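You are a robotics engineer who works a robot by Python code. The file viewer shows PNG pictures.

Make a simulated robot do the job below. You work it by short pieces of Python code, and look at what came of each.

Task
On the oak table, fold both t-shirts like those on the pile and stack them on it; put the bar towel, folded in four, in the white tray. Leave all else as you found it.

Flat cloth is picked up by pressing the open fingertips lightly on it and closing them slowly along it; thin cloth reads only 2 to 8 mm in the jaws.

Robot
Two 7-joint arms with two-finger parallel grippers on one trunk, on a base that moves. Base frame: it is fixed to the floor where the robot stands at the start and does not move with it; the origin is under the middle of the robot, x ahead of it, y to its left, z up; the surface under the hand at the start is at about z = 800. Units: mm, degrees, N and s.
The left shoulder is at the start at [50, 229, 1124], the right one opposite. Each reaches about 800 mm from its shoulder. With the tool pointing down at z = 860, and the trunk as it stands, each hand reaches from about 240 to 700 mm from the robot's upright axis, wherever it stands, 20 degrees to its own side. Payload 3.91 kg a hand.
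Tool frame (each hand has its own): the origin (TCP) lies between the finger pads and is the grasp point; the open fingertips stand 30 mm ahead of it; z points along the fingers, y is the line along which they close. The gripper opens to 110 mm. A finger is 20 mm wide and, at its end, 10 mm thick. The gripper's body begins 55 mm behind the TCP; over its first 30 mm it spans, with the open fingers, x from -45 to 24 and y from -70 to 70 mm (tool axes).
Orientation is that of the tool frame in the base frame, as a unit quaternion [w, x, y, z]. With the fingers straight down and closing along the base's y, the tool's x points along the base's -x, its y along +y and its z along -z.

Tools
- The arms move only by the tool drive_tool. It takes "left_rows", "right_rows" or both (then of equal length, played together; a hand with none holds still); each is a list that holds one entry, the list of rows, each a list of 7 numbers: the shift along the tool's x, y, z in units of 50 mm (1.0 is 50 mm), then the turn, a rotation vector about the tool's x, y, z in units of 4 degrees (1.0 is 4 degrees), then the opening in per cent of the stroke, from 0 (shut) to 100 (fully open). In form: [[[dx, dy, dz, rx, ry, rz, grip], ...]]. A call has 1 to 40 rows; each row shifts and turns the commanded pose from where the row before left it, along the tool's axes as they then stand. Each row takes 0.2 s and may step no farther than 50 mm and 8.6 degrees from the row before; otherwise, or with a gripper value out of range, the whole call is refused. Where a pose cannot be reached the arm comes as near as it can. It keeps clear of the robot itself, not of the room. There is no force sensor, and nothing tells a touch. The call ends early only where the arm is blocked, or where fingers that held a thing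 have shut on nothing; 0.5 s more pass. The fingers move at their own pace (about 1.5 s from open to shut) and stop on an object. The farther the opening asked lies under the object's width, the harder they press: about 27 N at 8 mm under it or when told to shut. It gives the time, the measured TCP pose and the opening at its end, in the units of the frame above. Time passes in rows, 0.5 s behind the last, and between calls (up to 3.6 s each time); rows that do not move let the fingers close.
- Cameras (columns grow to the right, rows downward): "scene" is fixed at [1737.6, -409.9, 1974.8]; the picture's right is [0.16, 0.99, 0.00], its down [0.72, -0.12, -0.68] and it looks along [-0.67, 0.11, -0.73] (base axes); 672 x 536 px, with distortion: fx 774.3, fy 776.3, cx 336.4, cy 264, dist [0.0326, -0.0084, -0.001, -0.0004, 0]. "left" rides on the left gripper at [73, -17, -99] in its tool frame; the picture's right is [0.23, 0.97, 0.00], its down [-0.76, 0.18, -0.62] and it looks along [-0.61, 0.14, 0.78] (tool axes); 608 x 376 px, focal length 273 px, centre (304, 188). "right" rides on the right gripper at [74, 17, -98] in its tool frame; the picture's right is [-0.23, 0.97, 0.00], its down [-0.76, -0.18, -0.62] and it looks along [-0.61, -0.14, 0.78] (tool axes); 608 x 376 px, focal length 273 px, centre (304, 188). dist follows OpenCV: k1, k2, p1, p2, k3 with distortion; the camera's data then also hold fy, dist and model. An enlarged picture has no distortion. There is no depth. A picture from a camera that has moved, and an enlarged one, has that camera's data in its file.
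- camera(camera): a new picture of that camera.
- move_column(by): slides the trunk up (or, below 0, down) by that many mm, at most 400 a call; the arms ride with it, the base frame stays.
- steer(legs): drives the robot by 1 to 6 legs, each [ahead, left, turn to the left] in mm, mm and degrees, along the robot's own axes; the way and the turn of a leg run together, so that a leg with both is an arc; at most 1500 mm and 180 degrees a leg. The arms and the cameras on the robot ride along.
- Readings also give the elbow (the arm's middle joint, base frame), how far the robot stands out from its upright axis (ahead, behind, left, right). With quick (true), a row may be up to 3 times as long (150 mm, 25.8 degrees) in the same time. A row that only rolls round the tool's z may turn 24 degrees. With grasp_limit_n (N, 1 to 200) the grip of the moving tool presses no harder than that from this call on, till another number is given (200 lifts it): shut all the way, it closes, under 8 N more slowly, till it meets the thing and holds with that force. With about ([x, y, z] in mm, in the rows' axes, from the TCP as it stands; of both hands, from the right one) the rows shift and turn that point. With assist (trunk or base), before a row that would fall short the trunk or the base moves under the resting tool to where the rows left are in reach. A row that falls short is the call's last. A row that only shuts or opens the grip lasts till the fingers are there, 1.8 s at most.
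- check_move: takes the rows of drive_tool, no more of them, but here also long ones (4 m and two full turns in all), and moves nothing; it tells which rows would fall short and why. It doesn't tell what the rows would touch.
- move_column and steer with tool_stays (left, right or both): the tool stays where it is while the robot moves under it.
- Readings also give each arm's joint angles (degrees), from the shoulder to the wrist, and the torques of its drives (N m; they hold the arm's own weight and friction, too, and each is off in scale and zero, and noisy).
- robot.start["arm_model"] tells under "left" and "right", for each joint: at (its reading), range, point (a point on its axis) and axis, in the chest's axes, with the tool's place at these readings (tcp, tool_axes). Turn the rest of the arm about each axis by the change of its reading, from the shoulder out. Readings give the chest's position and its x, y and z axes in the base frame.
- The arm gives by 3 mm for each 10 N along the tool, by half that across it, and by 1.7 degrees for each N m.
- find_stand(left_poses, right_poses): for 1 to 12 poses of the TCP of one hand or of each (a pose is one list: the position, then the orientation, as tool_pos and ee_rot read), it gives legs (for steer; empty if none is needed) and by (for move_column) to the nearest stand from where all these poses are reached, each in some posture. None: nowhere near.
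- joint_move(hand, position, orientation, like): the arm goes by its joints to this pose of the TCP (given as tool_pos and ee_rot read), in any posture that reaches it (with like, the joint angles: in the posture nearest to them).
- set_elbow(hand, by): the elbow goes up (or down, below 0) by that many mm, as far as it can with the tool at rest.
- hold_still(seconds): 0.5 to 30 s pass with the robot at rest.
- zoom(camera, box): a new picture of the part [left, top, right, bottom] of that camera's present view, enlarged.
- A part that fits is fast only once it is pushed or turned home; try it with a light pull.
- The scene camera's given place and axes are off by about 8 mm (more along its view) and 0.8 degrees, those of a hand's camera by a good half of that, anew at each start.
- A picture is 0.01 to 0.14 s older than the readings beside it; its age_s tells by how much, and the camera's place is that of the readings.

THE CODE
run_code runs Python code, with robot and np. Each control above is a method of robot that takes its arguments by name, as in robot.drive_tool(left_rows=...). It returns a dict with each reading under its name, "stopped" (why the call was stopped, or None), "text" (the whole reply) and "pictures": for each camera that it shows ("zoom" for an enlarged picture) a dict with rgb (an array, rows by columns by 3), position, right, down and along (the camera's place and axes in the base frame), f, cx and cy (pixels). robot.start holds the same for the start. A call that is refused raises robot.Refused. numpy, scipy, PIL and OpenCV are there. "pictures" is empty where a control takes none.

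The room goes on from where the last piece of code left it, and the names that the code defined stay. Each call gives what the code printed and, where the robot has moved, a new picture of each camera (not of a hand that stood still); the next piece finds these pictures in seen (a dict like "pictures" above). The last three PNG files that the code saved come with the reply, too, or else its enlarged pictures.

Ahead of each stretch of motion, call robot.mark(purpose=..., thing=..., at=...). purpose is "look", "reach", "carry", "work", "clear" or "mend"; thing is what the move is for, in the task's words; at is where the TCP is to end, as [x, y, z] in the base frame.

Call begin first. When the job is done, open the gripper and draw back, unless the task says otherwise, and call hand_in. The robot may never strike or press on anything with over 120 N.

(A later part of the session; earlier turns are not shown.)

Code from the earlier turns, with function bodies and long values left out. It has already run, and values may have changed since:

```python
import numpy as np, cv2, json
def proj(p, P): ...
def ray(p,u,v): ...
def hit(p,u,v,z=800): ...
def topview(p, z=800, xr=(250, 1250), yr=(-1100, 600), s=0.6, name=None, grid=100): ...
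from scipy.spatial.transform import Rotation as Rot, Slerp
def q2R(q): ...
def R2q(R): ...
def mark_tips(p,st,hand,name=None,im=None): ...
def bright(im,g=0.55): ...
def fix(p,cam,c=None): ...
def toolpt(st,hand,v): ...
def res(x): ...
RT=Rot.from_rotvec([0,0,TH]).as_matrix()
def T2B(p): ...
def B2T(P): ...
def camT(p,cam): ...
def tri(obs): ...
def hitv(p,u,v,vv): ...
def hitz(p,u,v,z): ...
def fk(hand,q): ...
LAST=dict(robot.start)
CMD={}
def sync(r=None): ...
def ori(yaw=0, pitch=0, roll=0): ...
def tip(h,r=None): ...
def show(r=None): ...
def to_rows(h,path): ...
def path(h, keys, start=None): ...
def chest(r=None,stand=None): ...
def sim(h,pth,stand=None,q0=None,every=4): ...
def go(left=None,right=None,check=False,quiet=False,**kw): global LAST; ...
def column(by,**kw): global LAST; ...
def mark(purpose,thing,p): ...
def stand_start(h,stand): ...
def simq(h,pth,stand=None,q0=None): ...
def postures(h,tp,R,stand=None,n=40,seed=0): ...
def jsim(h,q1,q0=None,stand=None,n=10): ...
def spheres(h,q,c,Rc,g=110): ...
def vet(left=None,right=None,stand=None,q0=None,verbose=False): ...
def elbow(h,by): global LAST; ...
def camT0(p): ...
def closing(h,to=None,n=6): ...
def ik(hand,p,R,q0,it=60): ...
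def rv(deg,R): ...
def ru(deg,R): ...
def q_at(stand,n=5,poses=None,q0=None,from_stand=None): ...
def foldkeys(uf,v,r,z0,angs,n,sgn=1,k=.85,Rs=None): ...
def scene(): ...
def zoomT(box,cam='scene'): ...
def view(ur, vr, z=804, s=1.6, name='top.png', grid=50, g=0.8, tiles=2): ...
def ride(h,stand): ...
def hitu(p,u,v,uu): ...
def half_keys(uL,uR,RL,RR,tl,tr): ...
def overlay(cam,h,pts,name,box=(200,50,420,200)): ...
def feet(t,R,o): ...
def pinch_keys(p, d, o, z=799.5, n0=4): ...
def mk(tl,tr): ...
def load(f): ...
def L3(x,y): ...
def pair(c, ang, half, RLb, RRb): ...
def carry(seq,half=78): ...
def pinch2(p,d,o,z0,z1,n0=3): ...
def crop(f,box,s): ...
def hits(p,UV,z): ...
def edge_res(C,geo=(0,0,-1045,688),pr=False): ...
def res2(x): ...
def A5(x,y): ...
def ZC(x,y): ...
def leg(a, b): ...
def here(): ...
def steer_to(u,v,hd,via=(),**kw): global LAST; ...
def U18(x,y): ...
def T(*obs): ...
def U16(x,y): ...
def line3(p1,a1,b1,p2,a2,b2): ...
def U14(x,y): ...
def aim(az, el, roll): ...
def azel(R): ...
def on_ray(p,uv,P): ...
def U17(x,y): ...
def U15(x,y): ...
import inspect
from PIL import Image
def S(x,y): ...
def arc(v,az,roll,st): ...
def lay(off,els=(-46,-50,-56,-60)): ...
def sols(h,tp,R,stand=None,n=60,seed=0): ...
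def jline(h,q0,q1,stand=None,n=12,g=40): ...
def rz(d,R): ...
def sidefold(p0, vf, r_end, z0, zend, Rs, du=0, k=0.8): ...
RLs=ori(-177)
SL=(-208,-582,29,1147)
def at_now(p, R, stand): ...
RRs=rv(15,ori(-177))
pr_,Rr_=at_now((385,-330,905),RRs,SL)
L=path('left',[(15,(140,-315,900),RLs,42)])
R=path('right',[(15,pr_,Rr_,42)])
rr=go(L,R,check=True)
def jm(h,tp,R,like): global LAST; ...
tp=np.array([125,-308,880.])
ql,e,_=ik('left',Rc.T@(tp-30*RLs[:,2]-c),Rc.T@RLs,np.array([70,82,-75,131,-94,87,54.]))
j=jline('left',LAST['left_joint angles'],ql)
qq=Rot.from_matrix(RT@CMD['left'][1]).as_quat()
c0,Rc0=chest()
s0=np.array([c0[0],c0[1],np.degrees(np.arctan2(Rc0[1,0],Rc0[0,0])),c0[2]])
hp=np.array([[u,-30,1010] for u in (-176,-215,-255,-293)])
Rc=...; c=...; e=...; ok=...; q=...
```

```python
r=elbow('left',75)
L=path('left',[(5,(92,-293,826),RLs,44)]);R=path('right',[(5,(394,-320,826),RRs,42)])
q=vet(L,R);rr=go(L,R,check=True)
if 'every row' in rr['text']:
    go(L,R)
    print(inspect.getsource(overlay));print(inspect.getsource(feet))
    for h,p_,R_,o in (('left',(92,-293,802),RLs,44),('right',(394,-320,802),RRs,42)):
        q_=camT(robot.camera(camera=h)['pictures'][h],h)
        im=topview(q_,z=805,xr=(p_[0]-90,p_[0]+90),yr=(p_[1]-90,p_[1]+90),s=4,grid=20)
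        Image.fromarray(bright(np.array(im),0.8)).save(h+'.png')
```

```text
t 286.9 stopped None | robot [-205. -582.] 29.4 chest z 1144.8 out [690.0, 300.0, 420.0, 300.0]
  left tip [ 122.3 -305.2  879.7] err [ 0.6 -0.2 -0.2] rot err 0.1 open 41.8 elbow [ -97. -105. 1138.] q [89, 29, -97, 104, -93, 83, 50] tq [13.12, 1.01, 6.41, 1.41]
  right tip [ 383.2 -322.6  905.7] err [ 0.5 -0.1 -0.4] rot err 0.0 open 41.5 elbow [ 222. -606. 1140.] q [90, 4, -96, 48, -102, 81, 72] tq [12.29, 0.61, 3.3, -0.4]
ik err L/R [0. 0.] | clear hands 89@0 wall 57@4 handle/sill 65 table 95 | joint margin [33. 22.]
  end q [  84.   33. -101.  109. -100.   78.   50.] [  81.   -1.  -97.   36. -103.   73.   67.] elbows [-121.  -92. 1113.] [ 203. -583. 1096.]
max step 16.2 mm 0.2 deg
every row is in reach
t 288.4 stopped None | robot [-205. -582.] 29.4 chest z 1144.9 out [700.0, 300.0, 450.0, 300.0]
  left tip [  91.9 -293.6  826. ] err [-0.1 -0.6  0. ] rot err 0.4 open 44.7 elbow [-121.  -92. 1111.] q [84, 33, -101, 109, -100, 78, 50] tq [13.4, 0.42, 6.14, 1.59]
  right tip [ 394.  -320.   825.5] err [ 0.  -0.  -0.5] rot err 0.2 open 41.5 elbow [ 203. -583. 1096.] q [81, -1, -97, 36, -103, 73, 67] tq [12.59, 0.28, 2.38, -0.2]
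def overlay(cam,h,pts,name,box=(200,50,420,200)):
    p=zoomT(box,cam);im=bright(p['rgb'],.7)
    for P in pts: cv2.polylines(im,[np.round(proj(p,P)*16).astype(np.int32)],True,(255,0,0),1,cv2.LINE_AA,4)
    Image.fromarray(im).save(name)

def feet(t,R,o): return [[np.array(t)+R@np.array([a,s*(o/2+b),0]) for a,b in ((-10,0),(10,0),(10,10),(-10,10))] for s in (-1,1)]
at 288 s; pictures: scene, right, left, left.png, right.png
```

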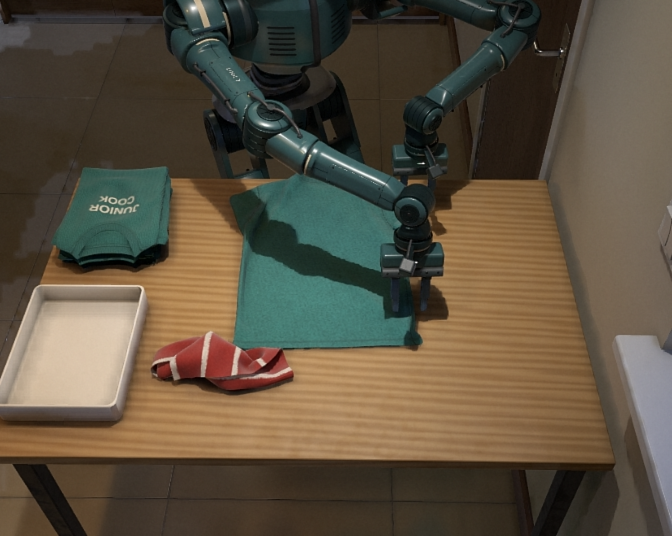

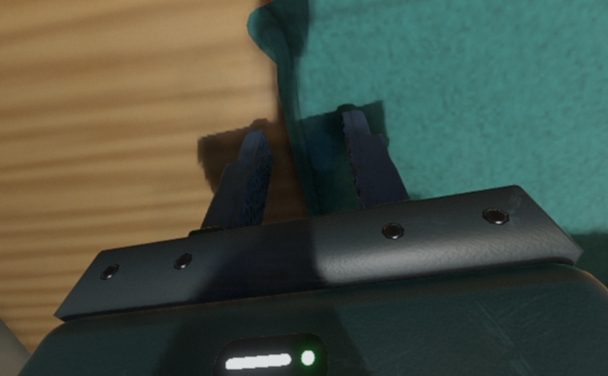

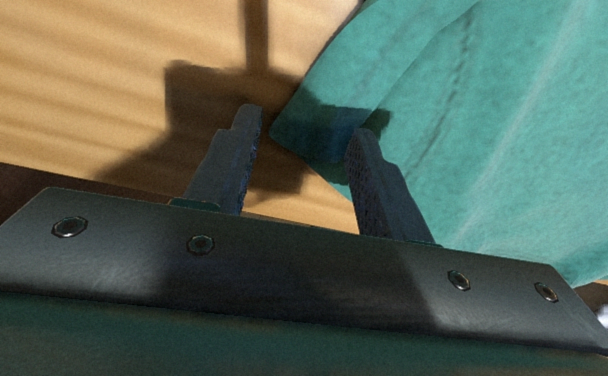

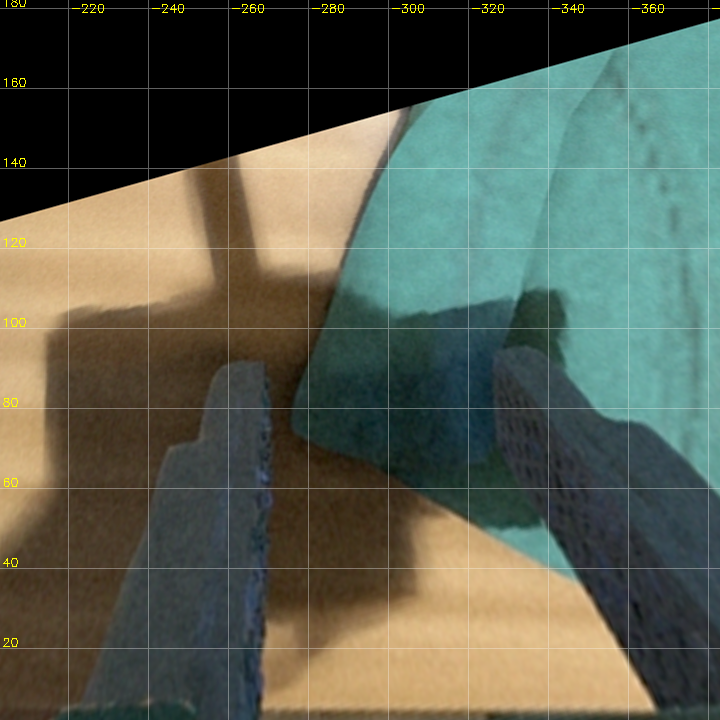

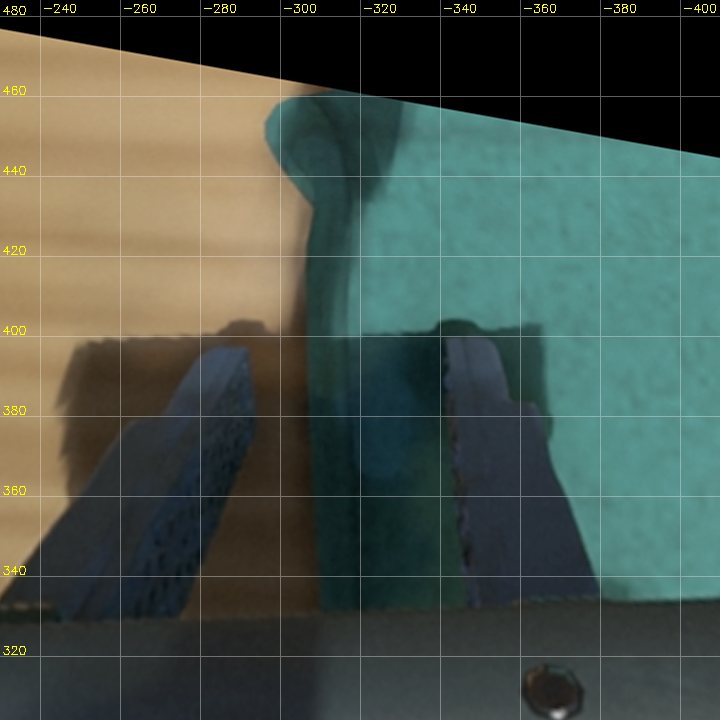

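```python
RLp=ru(-3,RLs)
kl=pinch_keys((93,-291),(0.05,-1),44,z=801.3,n0=2);kl[0]=(kl[0][0],kl[0][1],RLp,44)
L=path('left',kl);R=path('right',pinch_keys((396,-317),(0.05,-1),42,z=802,n0=2))
q=vet(L,R);rr=go(L,R,check=True)
if 'every row' in rr['text']: go(L,R)
```

```text
ik err L/R [0.2 0.1] | clear hands 106@0 wall 54@1 handle/sill 49 table 71 | joint margin [36. 19.]
  end q [  80.   32. -102.  107. -101.   74.   50.] [  79.    2.  -98.   38. -104.   71.   68.] elbows [-117.  -97. 1095.] [ 209. -596. 1085.]
max step 9.9 mm 1.5 deg
every row is in reach
t 290.9 stopped None | robot [-205. -582.] 29.4 chest z 1145.1 out [700.0, 300.0, 440.0, 300.0]
  left tip [  95.2 -308.3  806.2] err [1.3 1.2 4.9] rot err 0.2 open 4.1 elbow [-118.  -97. 1096.] q [80, 32, -101, 107, -101, 75, 50] tq [8.66, -0.63, 3.11, 1.62]
  right tip [ 397.3 -334.4  804.1] err [0.4 0.1 2.1] rot err 0.2 open 2.9 elbow [ 209. -595. 1086.] q [80, 2, -98, 38, -104, 71, 68] tq [10.65, -0.11, 2.04, -0.77]
at 291 s; pictures: scene, right, left
```

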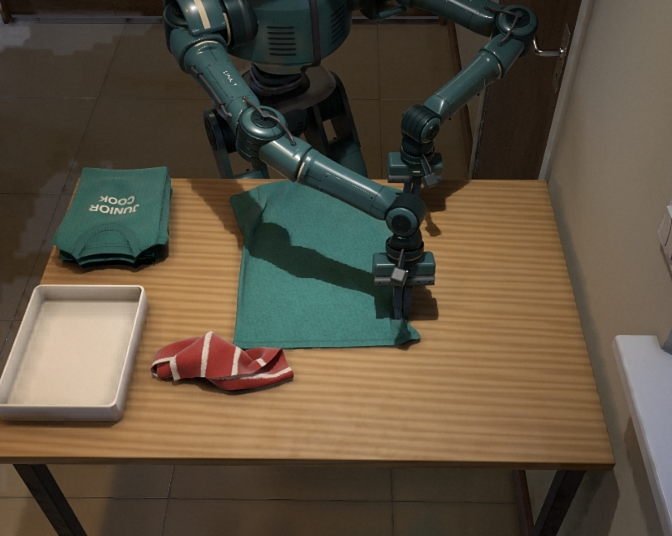

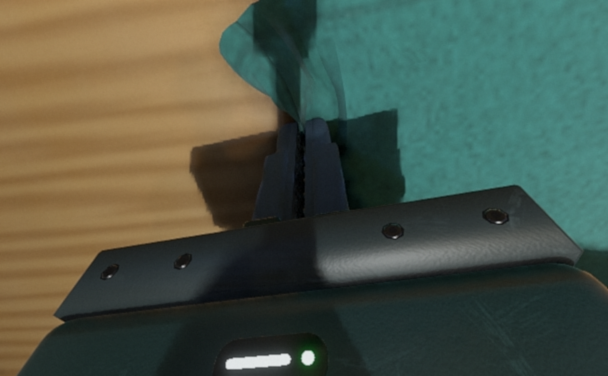

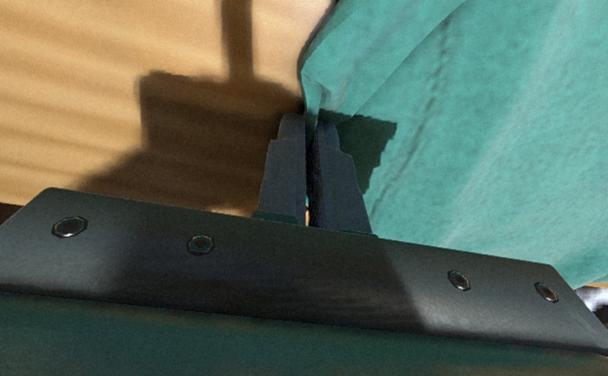

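```python
mark('work','crumpled t-shirt',(90,-478,856))
L=path('left',sidefold((94,-309),-402,76,809,830,[RLp,RLp,RLp,ru(-5,RLs),ru(-8,RLs),ru(-10,RLs)],du=-6))
R=path('right',sidefold((397,-335),-381,35,809,818,[RRs]*6,du=-3))
q=vet(L,R);rr=go(L,R,check=True)
if 'every row' in rr['text']:
    go(L,R);view((-60,560),(-800,-130),z=807,s=1.6)
```

```text
ik err L/R [0.2 0.2] | clear hands 86@11 wall 61@1 handle/sill 59 table 80 | joint margin [31. 25.]
  end q [  79.   12.  -98.  109. -100.   74.   71.] [  83.   22. -100.   68. -107.   73.   78.] elbows [ -39. -170. 1086.] [ 251. -695. 1104.]
max step 16.9 mm 1.0 deg
every row is in reach
t 295.0 stopped None | robot [-205. -582.] 29.4 chest z 1147.6 out [650.0, 300.0, 330.0, 390.0]
  left tip [  88.2 -477.6  829.7] err [ 0.2  0.4 -0.3] rot err 0.1 open 4.1 elbow [ -37. -169. 1089.] q [80, 12, -99, 109, -100, 73, 71] tq [12.29, 0.15, 6.18, 2.38]
  right tip [ 394.6 -416.7  818. ] err [ 0.6 -0.7  0. ] rot err 0.2 open 2.9 elbow [ 252. -695. 1105.] q [82, 22, -100, 68, -107, 73, 78] tq [11.08, 0.42, 3.84, -0.07]
at 295 s; pictures: scene, right, left, top.png
```

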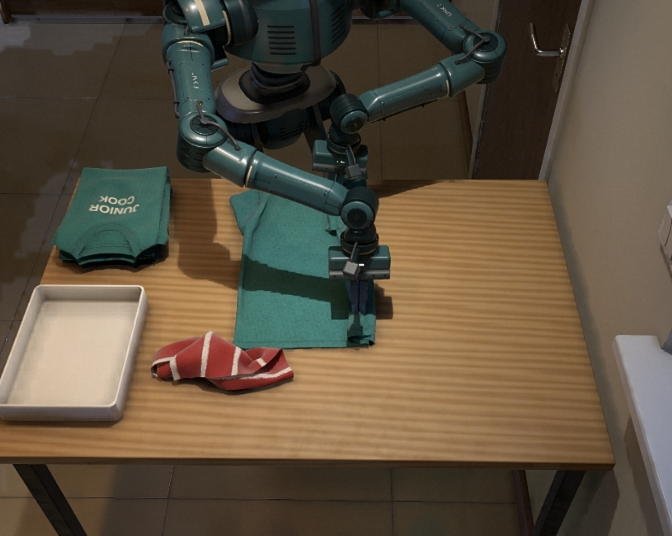

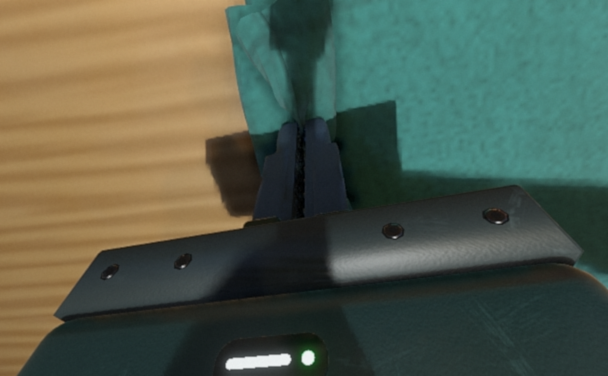

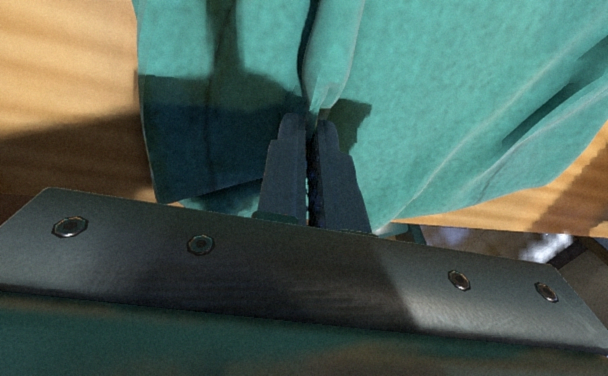

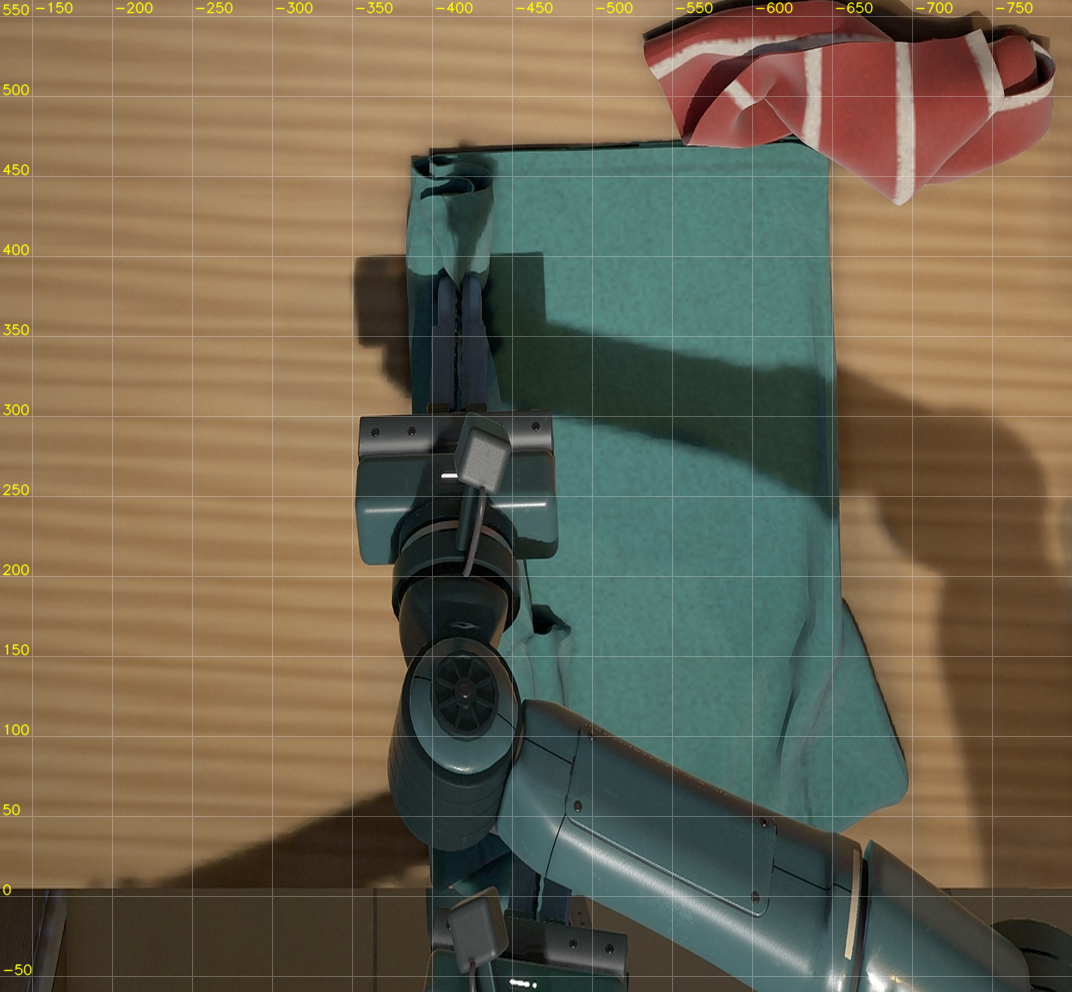

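```python
z=zoomT((325,300,400,360));Image.fromarray(bright(z['rgb'],0.6)).resize((1150,920),Image.LANCZOS).save('b.png')
q_=camT(robot.camera(camera='left')['pictures']['left'],'left')
im=topview(q_,z=808,xr=(-40,200),yr=(-600,-360),s=3.5,grid=20);Image.fromarray(bright(np.array(im),0.8)).save('left.png')
```

```text
at 295 s; pictures: b.png, left.png
```

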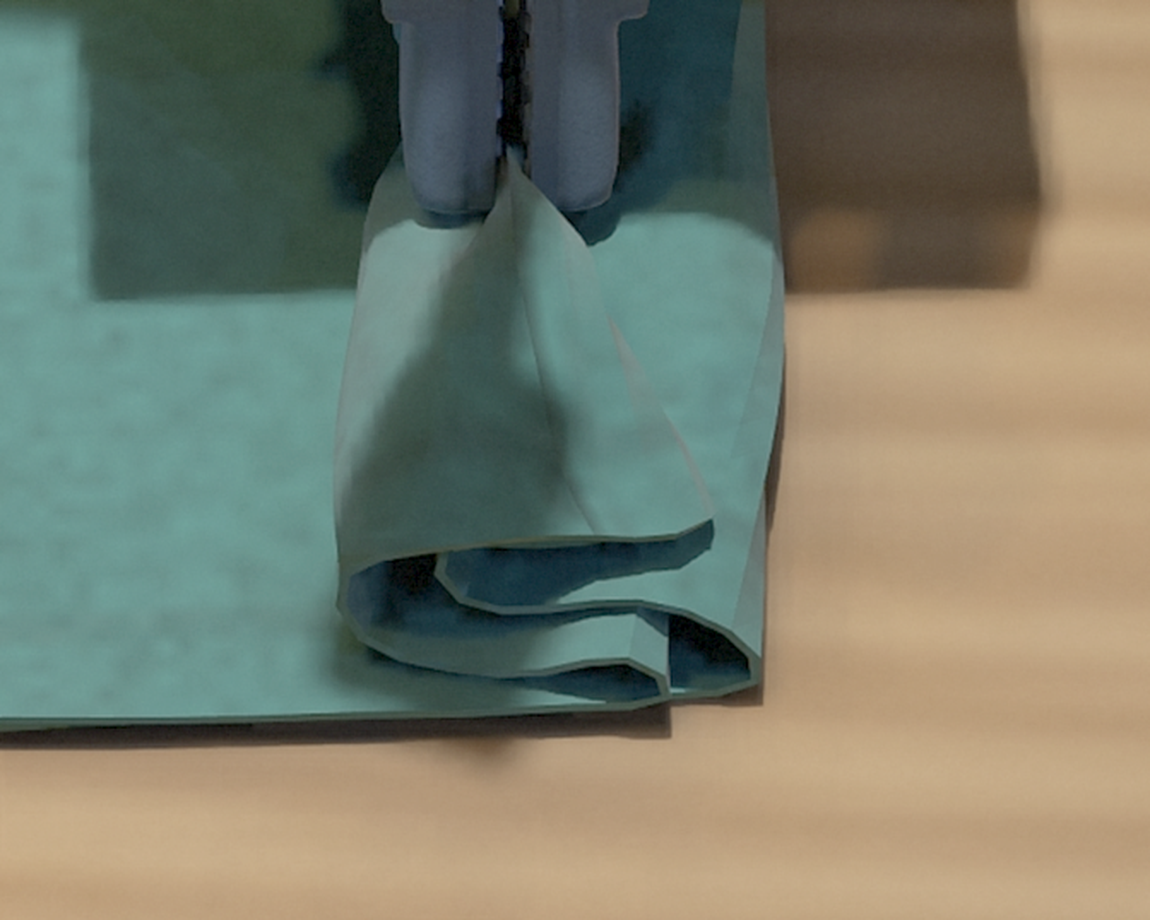

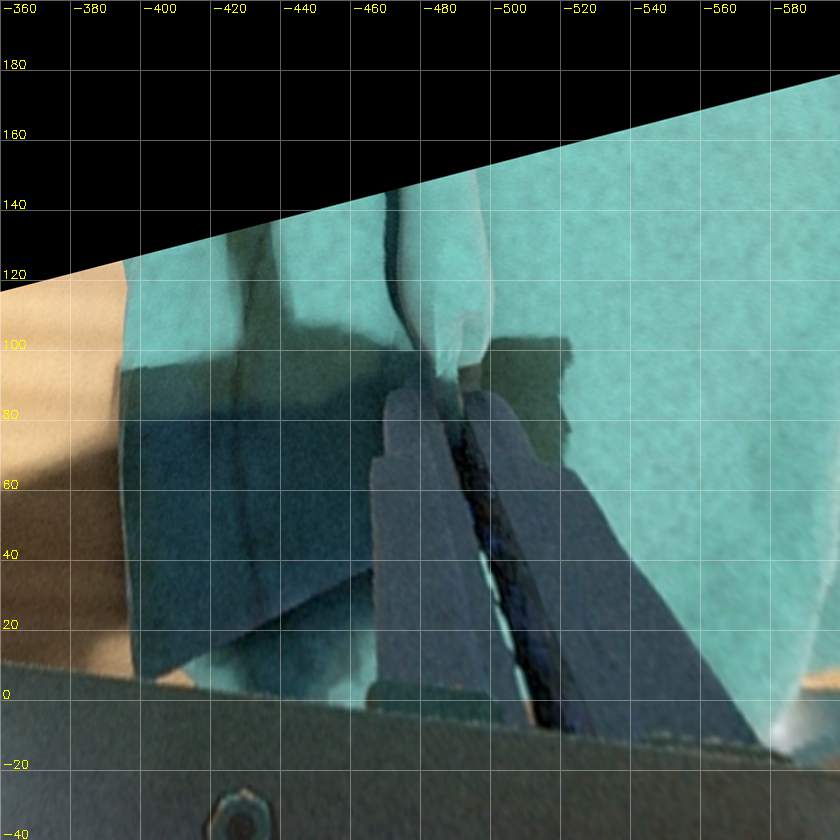

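```python
mark('clear','crumpled t-shirt',(88,-545,880))
L=path('left',[(2,(88,-490,821),None,None),(3,(88,-503,820),None,30),(5,(90,-548,821),None,42),(3,(95,-548,872),ru(-6,RLs),42)])
R=path('right',[(2,(396,-418,816),None,None),(3,(402,-431,815),None,28),(5,(438,-492,815),None,36),(3,(430,-505,868),None,42)])
q=vet(L,R);rr=go(L,R,check=True)
if 'every row' in rr['text']:
    go(L,R);view((-60,560),(-800,-130),z=807,s=1.6)
    z=zoomT((315,290,400,360));Image.fromarray(bright(z['rgb'],0.6)).resize((1150,920),Image.LANCZOS).save('b.png')
```

```text
ik err L/R [0.2 0.1] | clear hands 102@0 wall 140@0 handle/sill 150 table 84 | joint margin [20. 40.]
  end q [ 83.  -3. -95. 103. -96.  81.  80.] [  87.   37.  -98.   79. -105.   75.   72.] elbows [   7. -238. 1110.] [ 260. -778. 1133.]
max step 25.2 mm 1.3 deg
every row is in reach
t 298.2 stopped None | robot [-205. -582.] 29.4 chest z 1147.6 out [640.0, 300.0, 300.0, 470.0]
  left tip [  95.6 -547.8  872.3] err [0.6 0.2 0.3] rot err 0.3 open 42.3 elbow [   6. -237. 1109.] q [83, -3, -95, 103, -96, 81, 79] tq [11.16, -0.56, 6.31, 1.49]
  right tip [ 430.5 -504.8  868.1] err [0.5 0.2 0.1] rot err 0.2 open 42.0 elbow [ 259. -779. 1131.] q [87, 37, -97, 79, -105, 76, 71] tq [10.19, 0.06, 4.08, -0.43]
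at 298 s; pictures: scene, right, left, top.png, b.png
```

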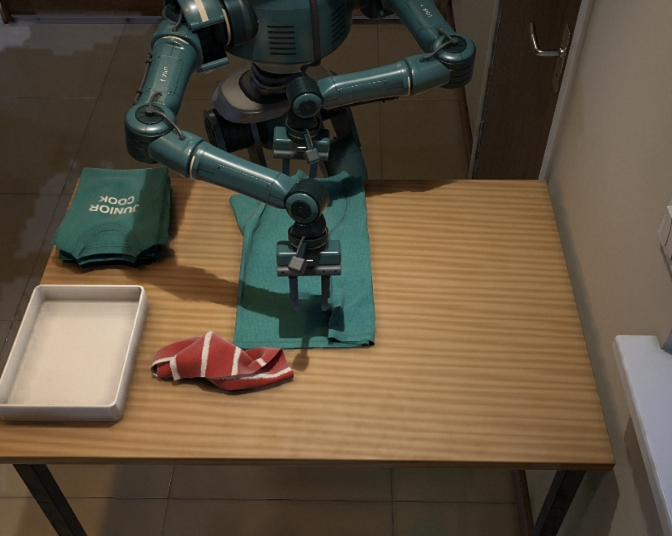

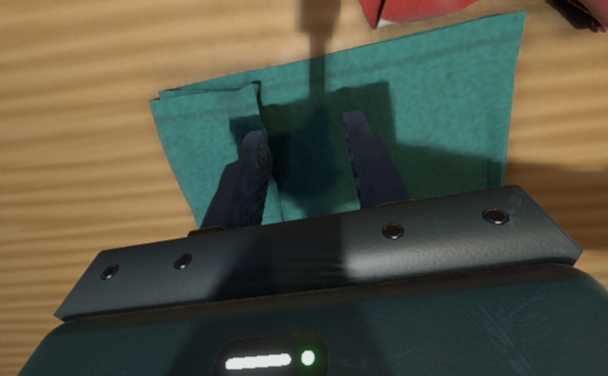

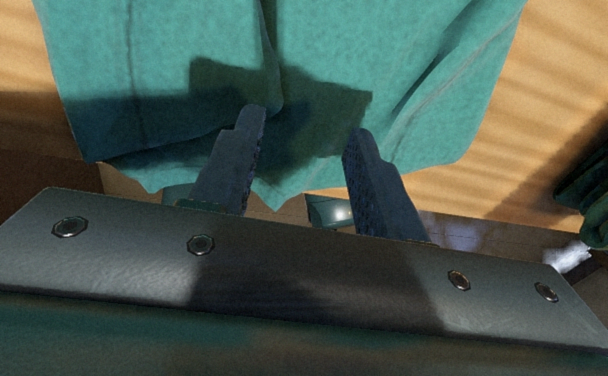

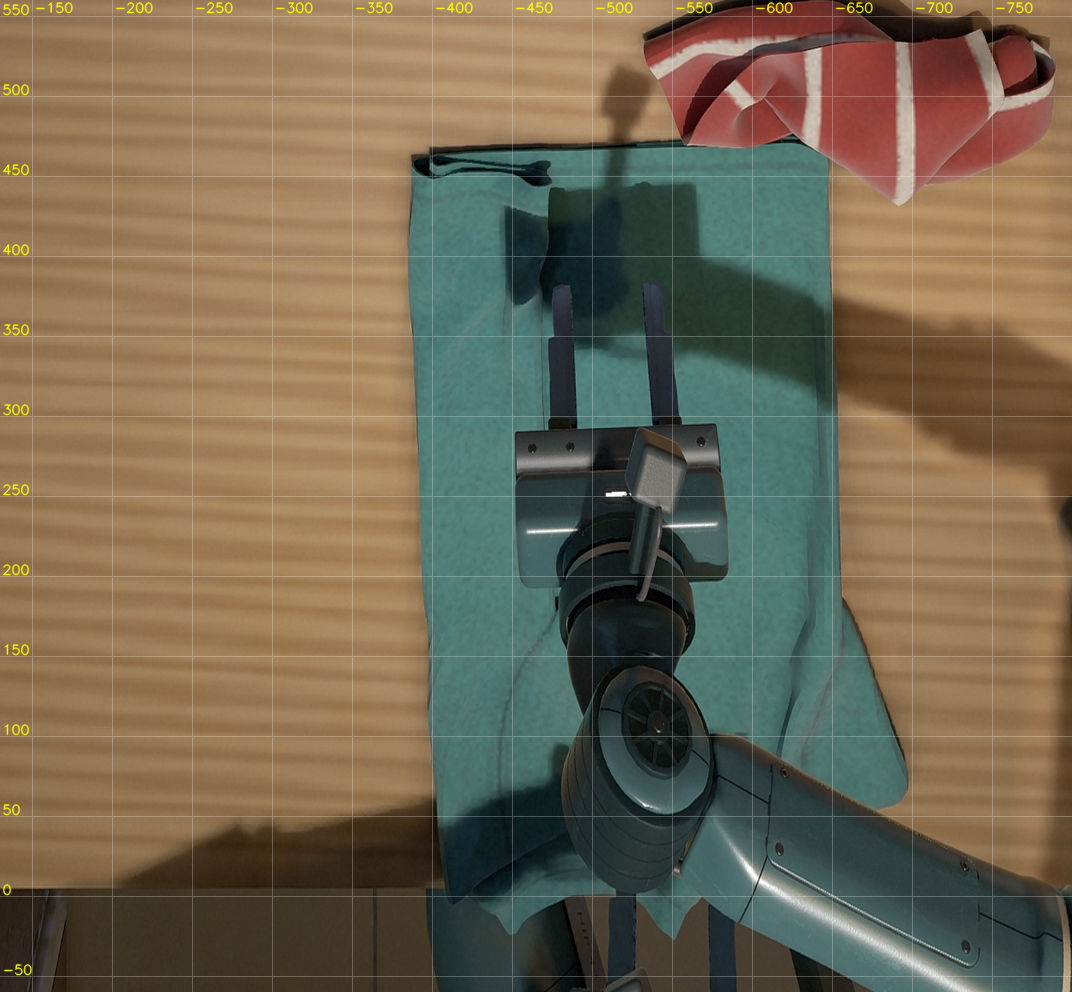

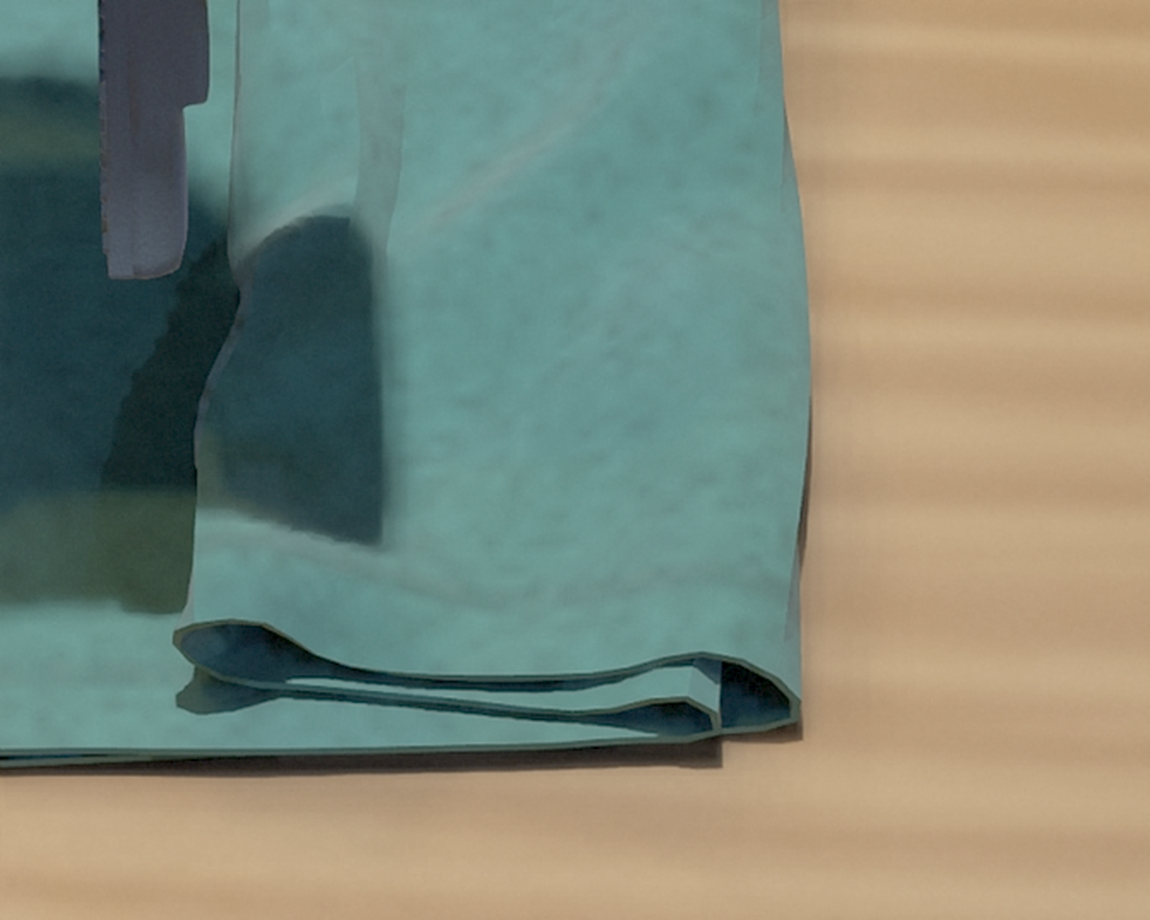

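```python
SR=(-190,-632,0,1147)
RLf=rv(15,ori(-177));RRn=ru(3,ori(-177))
pl_,Rl_=at_now((412,-628,885),RLf,SR);print(pl_.round())
L=path('left',[(6,(165,-400,890),None,None),(6,pl_,Rl_,42)]);L=[(p,Rr,g) for (p,_,g),(_,Rr,_) in zip(L,path('left',[(12,pl_,Rl_,42)]))]
R=path('right',[(6,(290,-665,885),rv(8,ori(-177)),None),(6,(105,-684,870),RRn,44)])
q=vet(L,R);rr=go(L,R,check=True)
# base move with the right tool staying
c0,Rc0=chest();s0=np.array([c0[0],c0[1],np.degrees(np.arctan2(Rc0[1,0],Rc0[0,0])),c0[2]]);qr=q['right']
for s in np.linspace(0,1,5):
    c,Rc=chest(stand=s0+(np.array(SR)-s0)*s);qr,e,_=ik('right',Rc.T@(np.array([105,-684,870])-30*RRn[:,2]-c),Rc.T@RRn,qr)
    A=spheres('left',q['left'],c,Rc,42);B=spheres('right',qr,c,Rc,42)
    print(qr.round(),round(e,1),round((np.linalg.norm(A[:,None,:3]-B[None,:,:3],axis=2)-A[:,None,3]-B[None,:,3]).min()))
L2=path('left',[(4,(425,-639,826),RLf,42),(3,(425,-623,802),RLf,0)]+sidefold((425,-623),-583,32,809,818,[RLf]*6)+[(6,(440,-480,815),None,36)],start=(np.array([412,-628,885.]),RLf,42))
R2=path('right',[(4,(88,-684,826),RRn,44),(3,(88,-665,802),RRn,0)]+sidefold((88,-665),-597,60,809,830,[RRn,RRn,RRn,ru(5,RLs),ru(8,RLs),ru(10,RLs)])+[(6,(88,-465,825),ru(14,RLs),42)],start=(np.array([105,-684,870.]),RRn,44))
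vet(L2,R2,stand=SR,q0={'left':q['left'],'right':qr});
```

```text
[ 314. -280.  886.]
ik err L/R [ 0.  45.8] | clear hands 118@1 wall 119@7 handle/sill 153 table 134 | joint margin [24.  1.]
  end q [  87.    5.  -95.   61. -103.   76.   61.] [  82.   79. -100.  143. -101.   80.   95.] elbows [ -13. -196. 1130.] [ 167. -978. 1133.]
max step 42.9 mm 2.9 deg
right hand would fall short: row 11, 12 (row 11: joint 4 at its end (1 is at the shoulder); short by 31.0 mm and 1.0 degrees; the last pose is in reach with the trunk moved by 100.0 mm; with assist the robot looks for a place from which the rows are in reach)
[  79.   79.  -97.  143. -101.   80.   95.] 45.8 287
[  80.   65.  -96.  143. -103.   83.  100.] 21.5 232
[  80.   52.  -95.  142. -105.   84.  102.] 0.2 193
[  81.   40.  -94.  135. -103.   85.  100.] 0.0 150
[  81.   29.  -94.  129. -102.   85.   97.] 0.1 116
ik err L/R [0.2 0.2] | clear hands 85@20 wall 268@30 handle/sill 317 table 71 | joint margin [23. 15.]
  end q [  81.   22.  -97.   63. -104.   66.   48.] [  69.   -5.  -93.   99. -115.   79.  102.] elbows [ 150. -303. 1097.] [ 146. -813. 1034.]
at 298 s; pictures: scene
```

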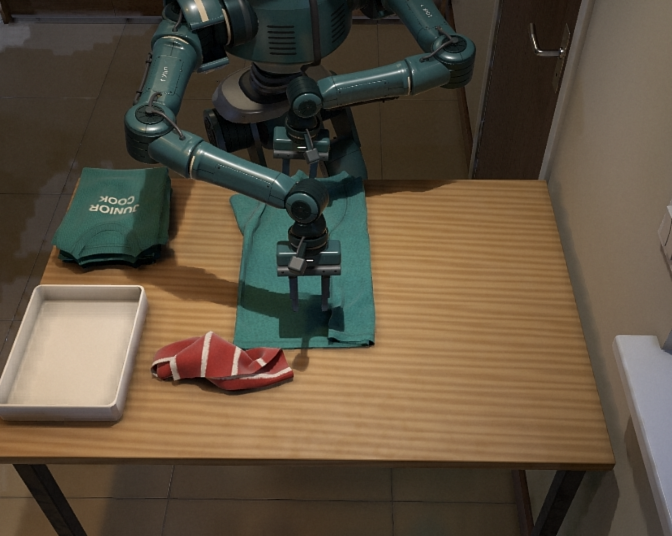

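```python
R=path('right',[(6,(310,-625,880),rv(8,ori(-177)),None),(6,(190,-672,875),RRn,44)])
q=vet(L,R);rr=go(L,R,check=True)
c0,Rc0=chest();qr=q['right'];ok='every row' in rr['text']
for s in np.linspace(0,1,5):
    c,Rc=chest(stand=s0+(np.array(SR)-s0)*s);qr,e,_=ik('right',Rc.T@(np.array([190,-672,875])-30*RRn[:,2]-c),Rc.T@RRn,qr)
    A=spheres('left',q['left'],c,Rc,42);B=spheres('right',qr,c,Rc,42);dd=(np.linalg.norm(A[:,None,:3]-B[None,:,:3],axis=2)-A[:,None,3]-B[None,:,3]).min()
    print(qr.round(),round(e,1),round(dd));ok&=dd>25 and e<2
print(ok)
```

```text
ik err L/R [0. 0.] | clear hands 110@1 wall 119@7 handle/sill 153 table 142 | joint margin [24.  6.]
  end q [  87.    5.  -95.   61. -103.   76.   61.] [  87.   79.  -99.  138. -100.   79.   86.] elbows [ -13. -196. 1130.] [ 166. -980. 1140.]
max step 35.0 mm 2.9 deg
every row is in reach
[  87.   79.  -99.  138. -100.   79.   86.] 0.0 273
[ 87.  64. -98. 132. -99.  80.  88.] 0.0 200
[ 87.  51. -98. 125. -97.  80.  87.] 0.0 133
[ 87.  38. -97. 118. -96.  81.  85.] 0.0 81
[ 87.  26. -96. 111. -95.  81.  82.] 0.0 47
True
at 298 s; pictures: scene
```

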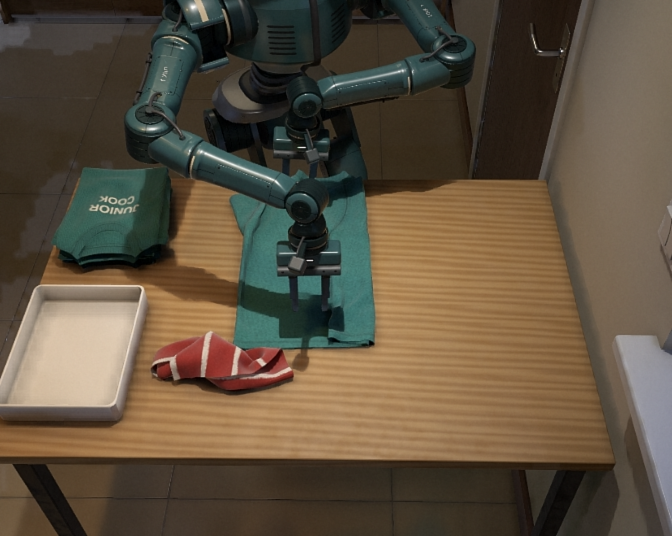

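```python
pl_,Rl_=at_now((412,-590,885),RLf,SR)
L=path('left',[(6,(160,-385,890),None,None),(6,pl_,Rl_,42)]);L=[(p,Rr,g) for (p,_,g),(_,Rr,_) in zip(L,path('left',[(12,pl_,Rl_,42)]))]
R=path('right',[(6,(305,-625,880),rv(8,ori(-177)),None),(6,(182,-672,872),RRn,44)])
q=vet(L,R);rr=go(L,R,check=True)
if 'every row' in rr['text']:
    mark('reach','crumpled t-shirt',(88,-684,830))
    go(L,R,quiet=True);r=steer_to(*SR[:3],tool_stays='right')
    L=path('left',[(6,(425,-638,828),RLf,42)]);R=path('right',[(6,(88,-684,828),RRn,44)])
    q=vet(L,R);rr=go(L,R,check=True)
    if 'every row' in rr['text']:
        go(L,R)
        for h in ('left','right'):
            p_=tip(h);q_=camT(robot.camera(camera=h)['pictures'][h],h)
            im=topview(q_,z=805,xr=(round(p_[0],-1)-90,round(p_[0],-1)+90),yr=(round(p_[1],-1)-90,round(p_[1],-1)+90),s=4,grid=20)
            Image.fromarray(bright(np.array(im),0.7)).save(h+'.png')
```

```text
ik err L/R [0. 0.] | clear hands 111@1 wall 104@7 handle/sill 137 table 142 | joint margin [24.  5.]
  end q [  87.   12.  -95.   67. -103.   75.   60.] [  86.   79. -100.  139. -101.   79.   88.] elbows [ -33. -167. 1131.] [ 165. -980. 1139.]
max step 34.2 mm 2.9 deg
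every row is in reach
t 306.0 stopped None | robot [-191. -633.] 0.2 chest z 1146.8 out [660.0, 300.0, 340.0, 410.0]
  left tip [ 410.7 -588.8  886.2] err [0. 0. 0.] rot err 0.0 open 42.3 elbow [ 164. -357. 1131.] q [87, 12, -95, 67, -103, 75, 60] tq [16.69, 0.76, 5.79, 1.01]
  right tip [ 181.4 -673.1  873.3] err [0. 0. 0.] rot err 0.0 open 44.9 elbow [ 145. -980. 1132.] q [88, 26, -98, 112, -95, 80, 84] tq [8.56, 0.11, 4.09, 0.16]
ik err L/R [0. 0.] | clear hands 80@0 wall 332@0 handle/sill 333 table 97 | joint margin [22. 15.]
  end q [  81.   -1.  -97.   49. -105.   70.   56.] [  82.   28. -104.  129. -108.   78.  101.] elbows [ 164. -425. 1097.] [ 139. -987. 1102.]
max step 17.4 mm 0.1 deg
every row is in reach
t 307.7 stopped None | robot [-191. -633.] 0.2 chest z 1146.8 out [680.0, 300.0, 300.0, 420.0]
  left tip [ 425.2 -638.5  827.6] err [ 0.2 -0.5 -0.4] rot err 0.1 open 42.3 elbow [ 163. -426. 1097.] q [81, -1, -96, 49, -105, 70, 56] tq [17.63, 0.19, 4.67, 1.26]
  right tip [  87.9 -684.5  827.6] err [-0.1 -0.5 -0.4] rot err 0.3 open 44.9 elbow [ 138. -988. 1098.] q [81, 28, -104, 129, -108, 78, 101] tq [7.3, -0.05, 3.68, 1.04]
at 308 s; pictures: scene, right, left, left.png, right.png
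```

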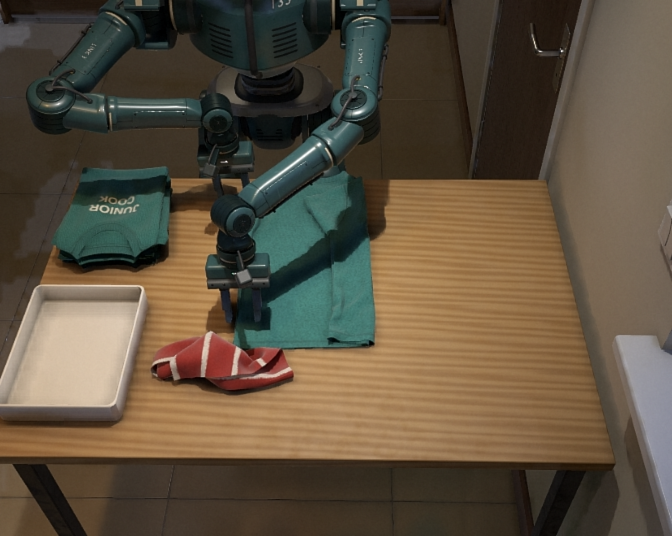

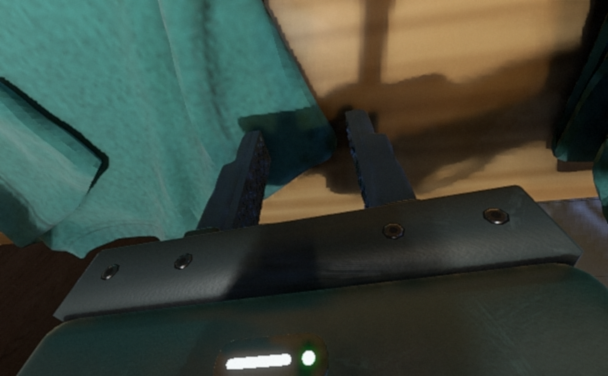

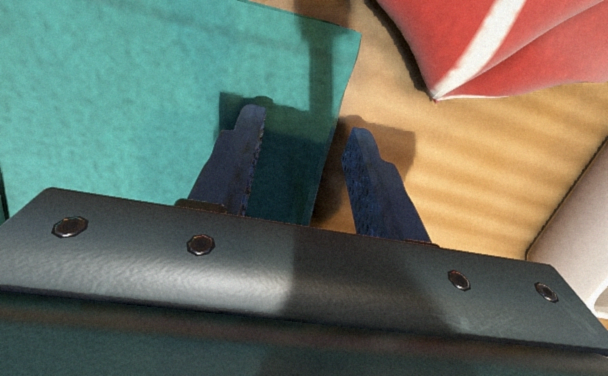

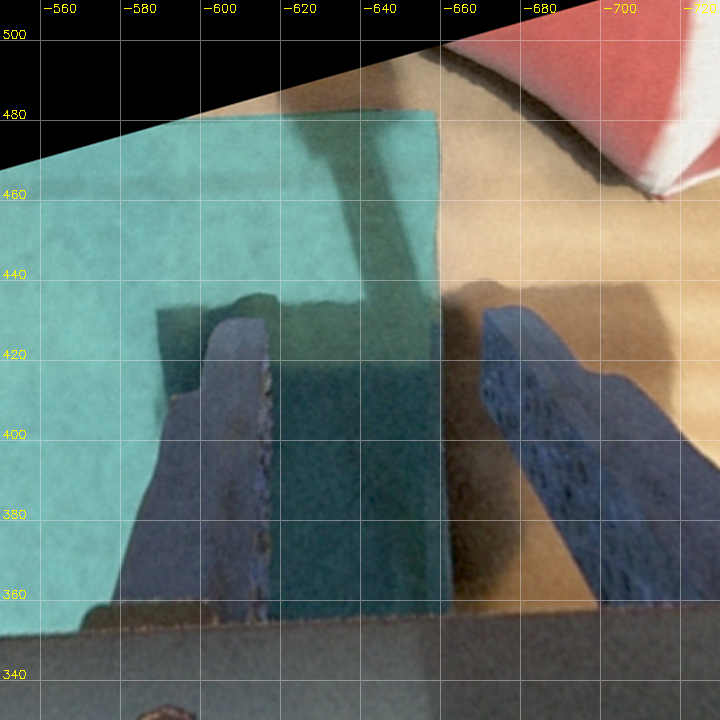

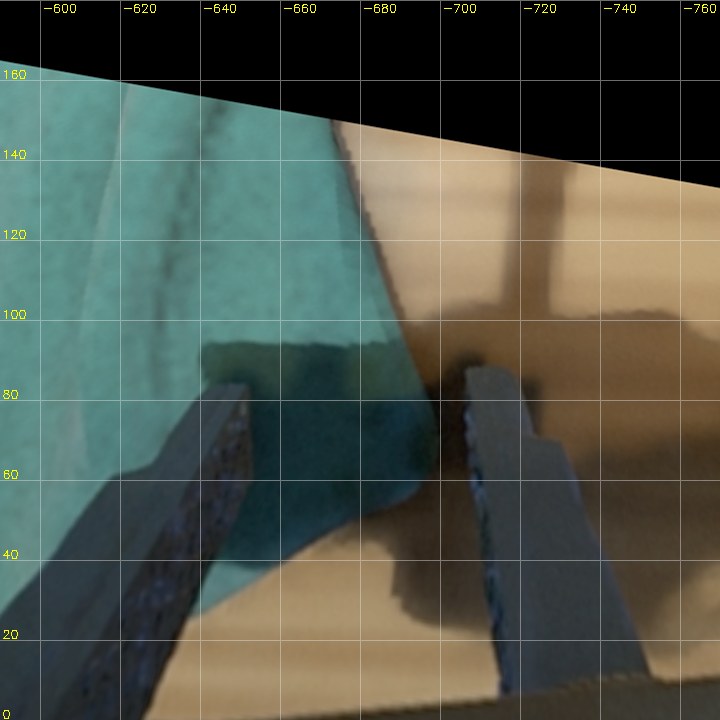

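```python
L=path('left',pinch_keys((443,-652),(-0.05,1),42,z=802,n0=3));R=path('right',pinch_keys((86,-685),(-0.05,1),44,z=801.5,n0=3))
q=vet(L,R);rr=go(L,R,check=True)
if 'every row' in rr['text']:
    r=go(L,R)
    if min(r['left_opening'],r['right_opening'])>1.8:
        mark('work','crumpled t-shirt',(92,-536,858))
        L=path('left',sidefold((442,-634),-593,29,809,818,[RLf]*6,du=-3))
        R=path('right',sidefold((85,-666),-598,62,810,831,[RRn,RRn,RRn,ru(5,RLs),ru(8,RLs),ru(10,RLs)],du=-4,k=.9))
        q=vet(L,R);rr=go(L,R,check=True)
        if 'every row' in rr['text']:
            go(L,R);view((-60,560),(-800,-130),z=807,s=1.6)
            q_=camT(robot.camera(camera='right')['pictures']['right'],'right')
            im=topview(q_,z=808,xr=(-40,200),yr=(-660,-420),s=3.5,grid=20);Image.fromarray(bright(np.array(im),0.8)).save('right.png')
```

```text
ik err L/R [0.2 0.1] | clear hands 110@4 wall 376@0 handle/sill 345 table 71 | joint margin [13. 15.]
  end q [  76.   -5.  -90.   37. -110.   69.   49.] [  78.   24. -106.  125. -112.   77.  102.] elbows [ 156. -449. 1072.] [ 143. -967. 1080.]
max step 13.2 mm 0.0 deg
every row is in reach
t 310.4 stopped None | robot [-191. -633.] 0.2 chest z 1147.1 out [690.0, 300.0, 300.0, 400.0]
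  left tip [ 442.4 -637.2  806.3] err [ 0.3 -2.7  4.3] rot err 0.3 open 3.2 elbow [ 158. -451. 1083.] q [78, -5, -96, 37, -104, 67, 50] tq [13.32, 0.97, 2.31, 0.58]
  right tip [  84.3 -667.   803.8] err [-0.7 -0.5  2.3] rot err 0.2 open 5.5 elbow [ 143. -967. 1083.] q [78, 24, -106, 125, -112, 77, 102] tq [5.73, -0.36, 2.52, 0.93]
ik err L/R [0.1 0.2] | clear hands 80@12 wall 330@14 handle/sill 332 table 80 | joint margin [19. 17.]
  end q [  80.   10.  -96.   54. -104.   68.   52.] [  78.    4. -100.  111. -108.   75.  107.] elbows [ 161. -370. 1094.] [ 161. -862. 1082.]
max step 13.6 mm 1.0 deg
every row is in reach
t 314.5 stopped None | robot [-191. -633.] 0.2 chest z 1147.0 out [690.0, 300.0, 330.0, 300.0]
  left tip [ 438.8 -564.4  817.3] err [-0.2 -0.4 -0.7] rot err 0.3 open 3.2 elbow [ 162. -371. 1093.] q [80, 10, -96, 54, -104, 68, 52] tq [17.72, 0.17, 5.04, 1.12]
  right tip [  80.5 -536.1  830.4] err [-0.5 -0.1 -0.6] rot err 0.2 open 4.9 elbow [ 162. -862. 1080.] q [78, 4, -100, 112, -108, 75, 107] tq [7.75, -0.9, 4.29, 1.15]
at 314 s; pictures: scene, right, left, top.png, right.png
```

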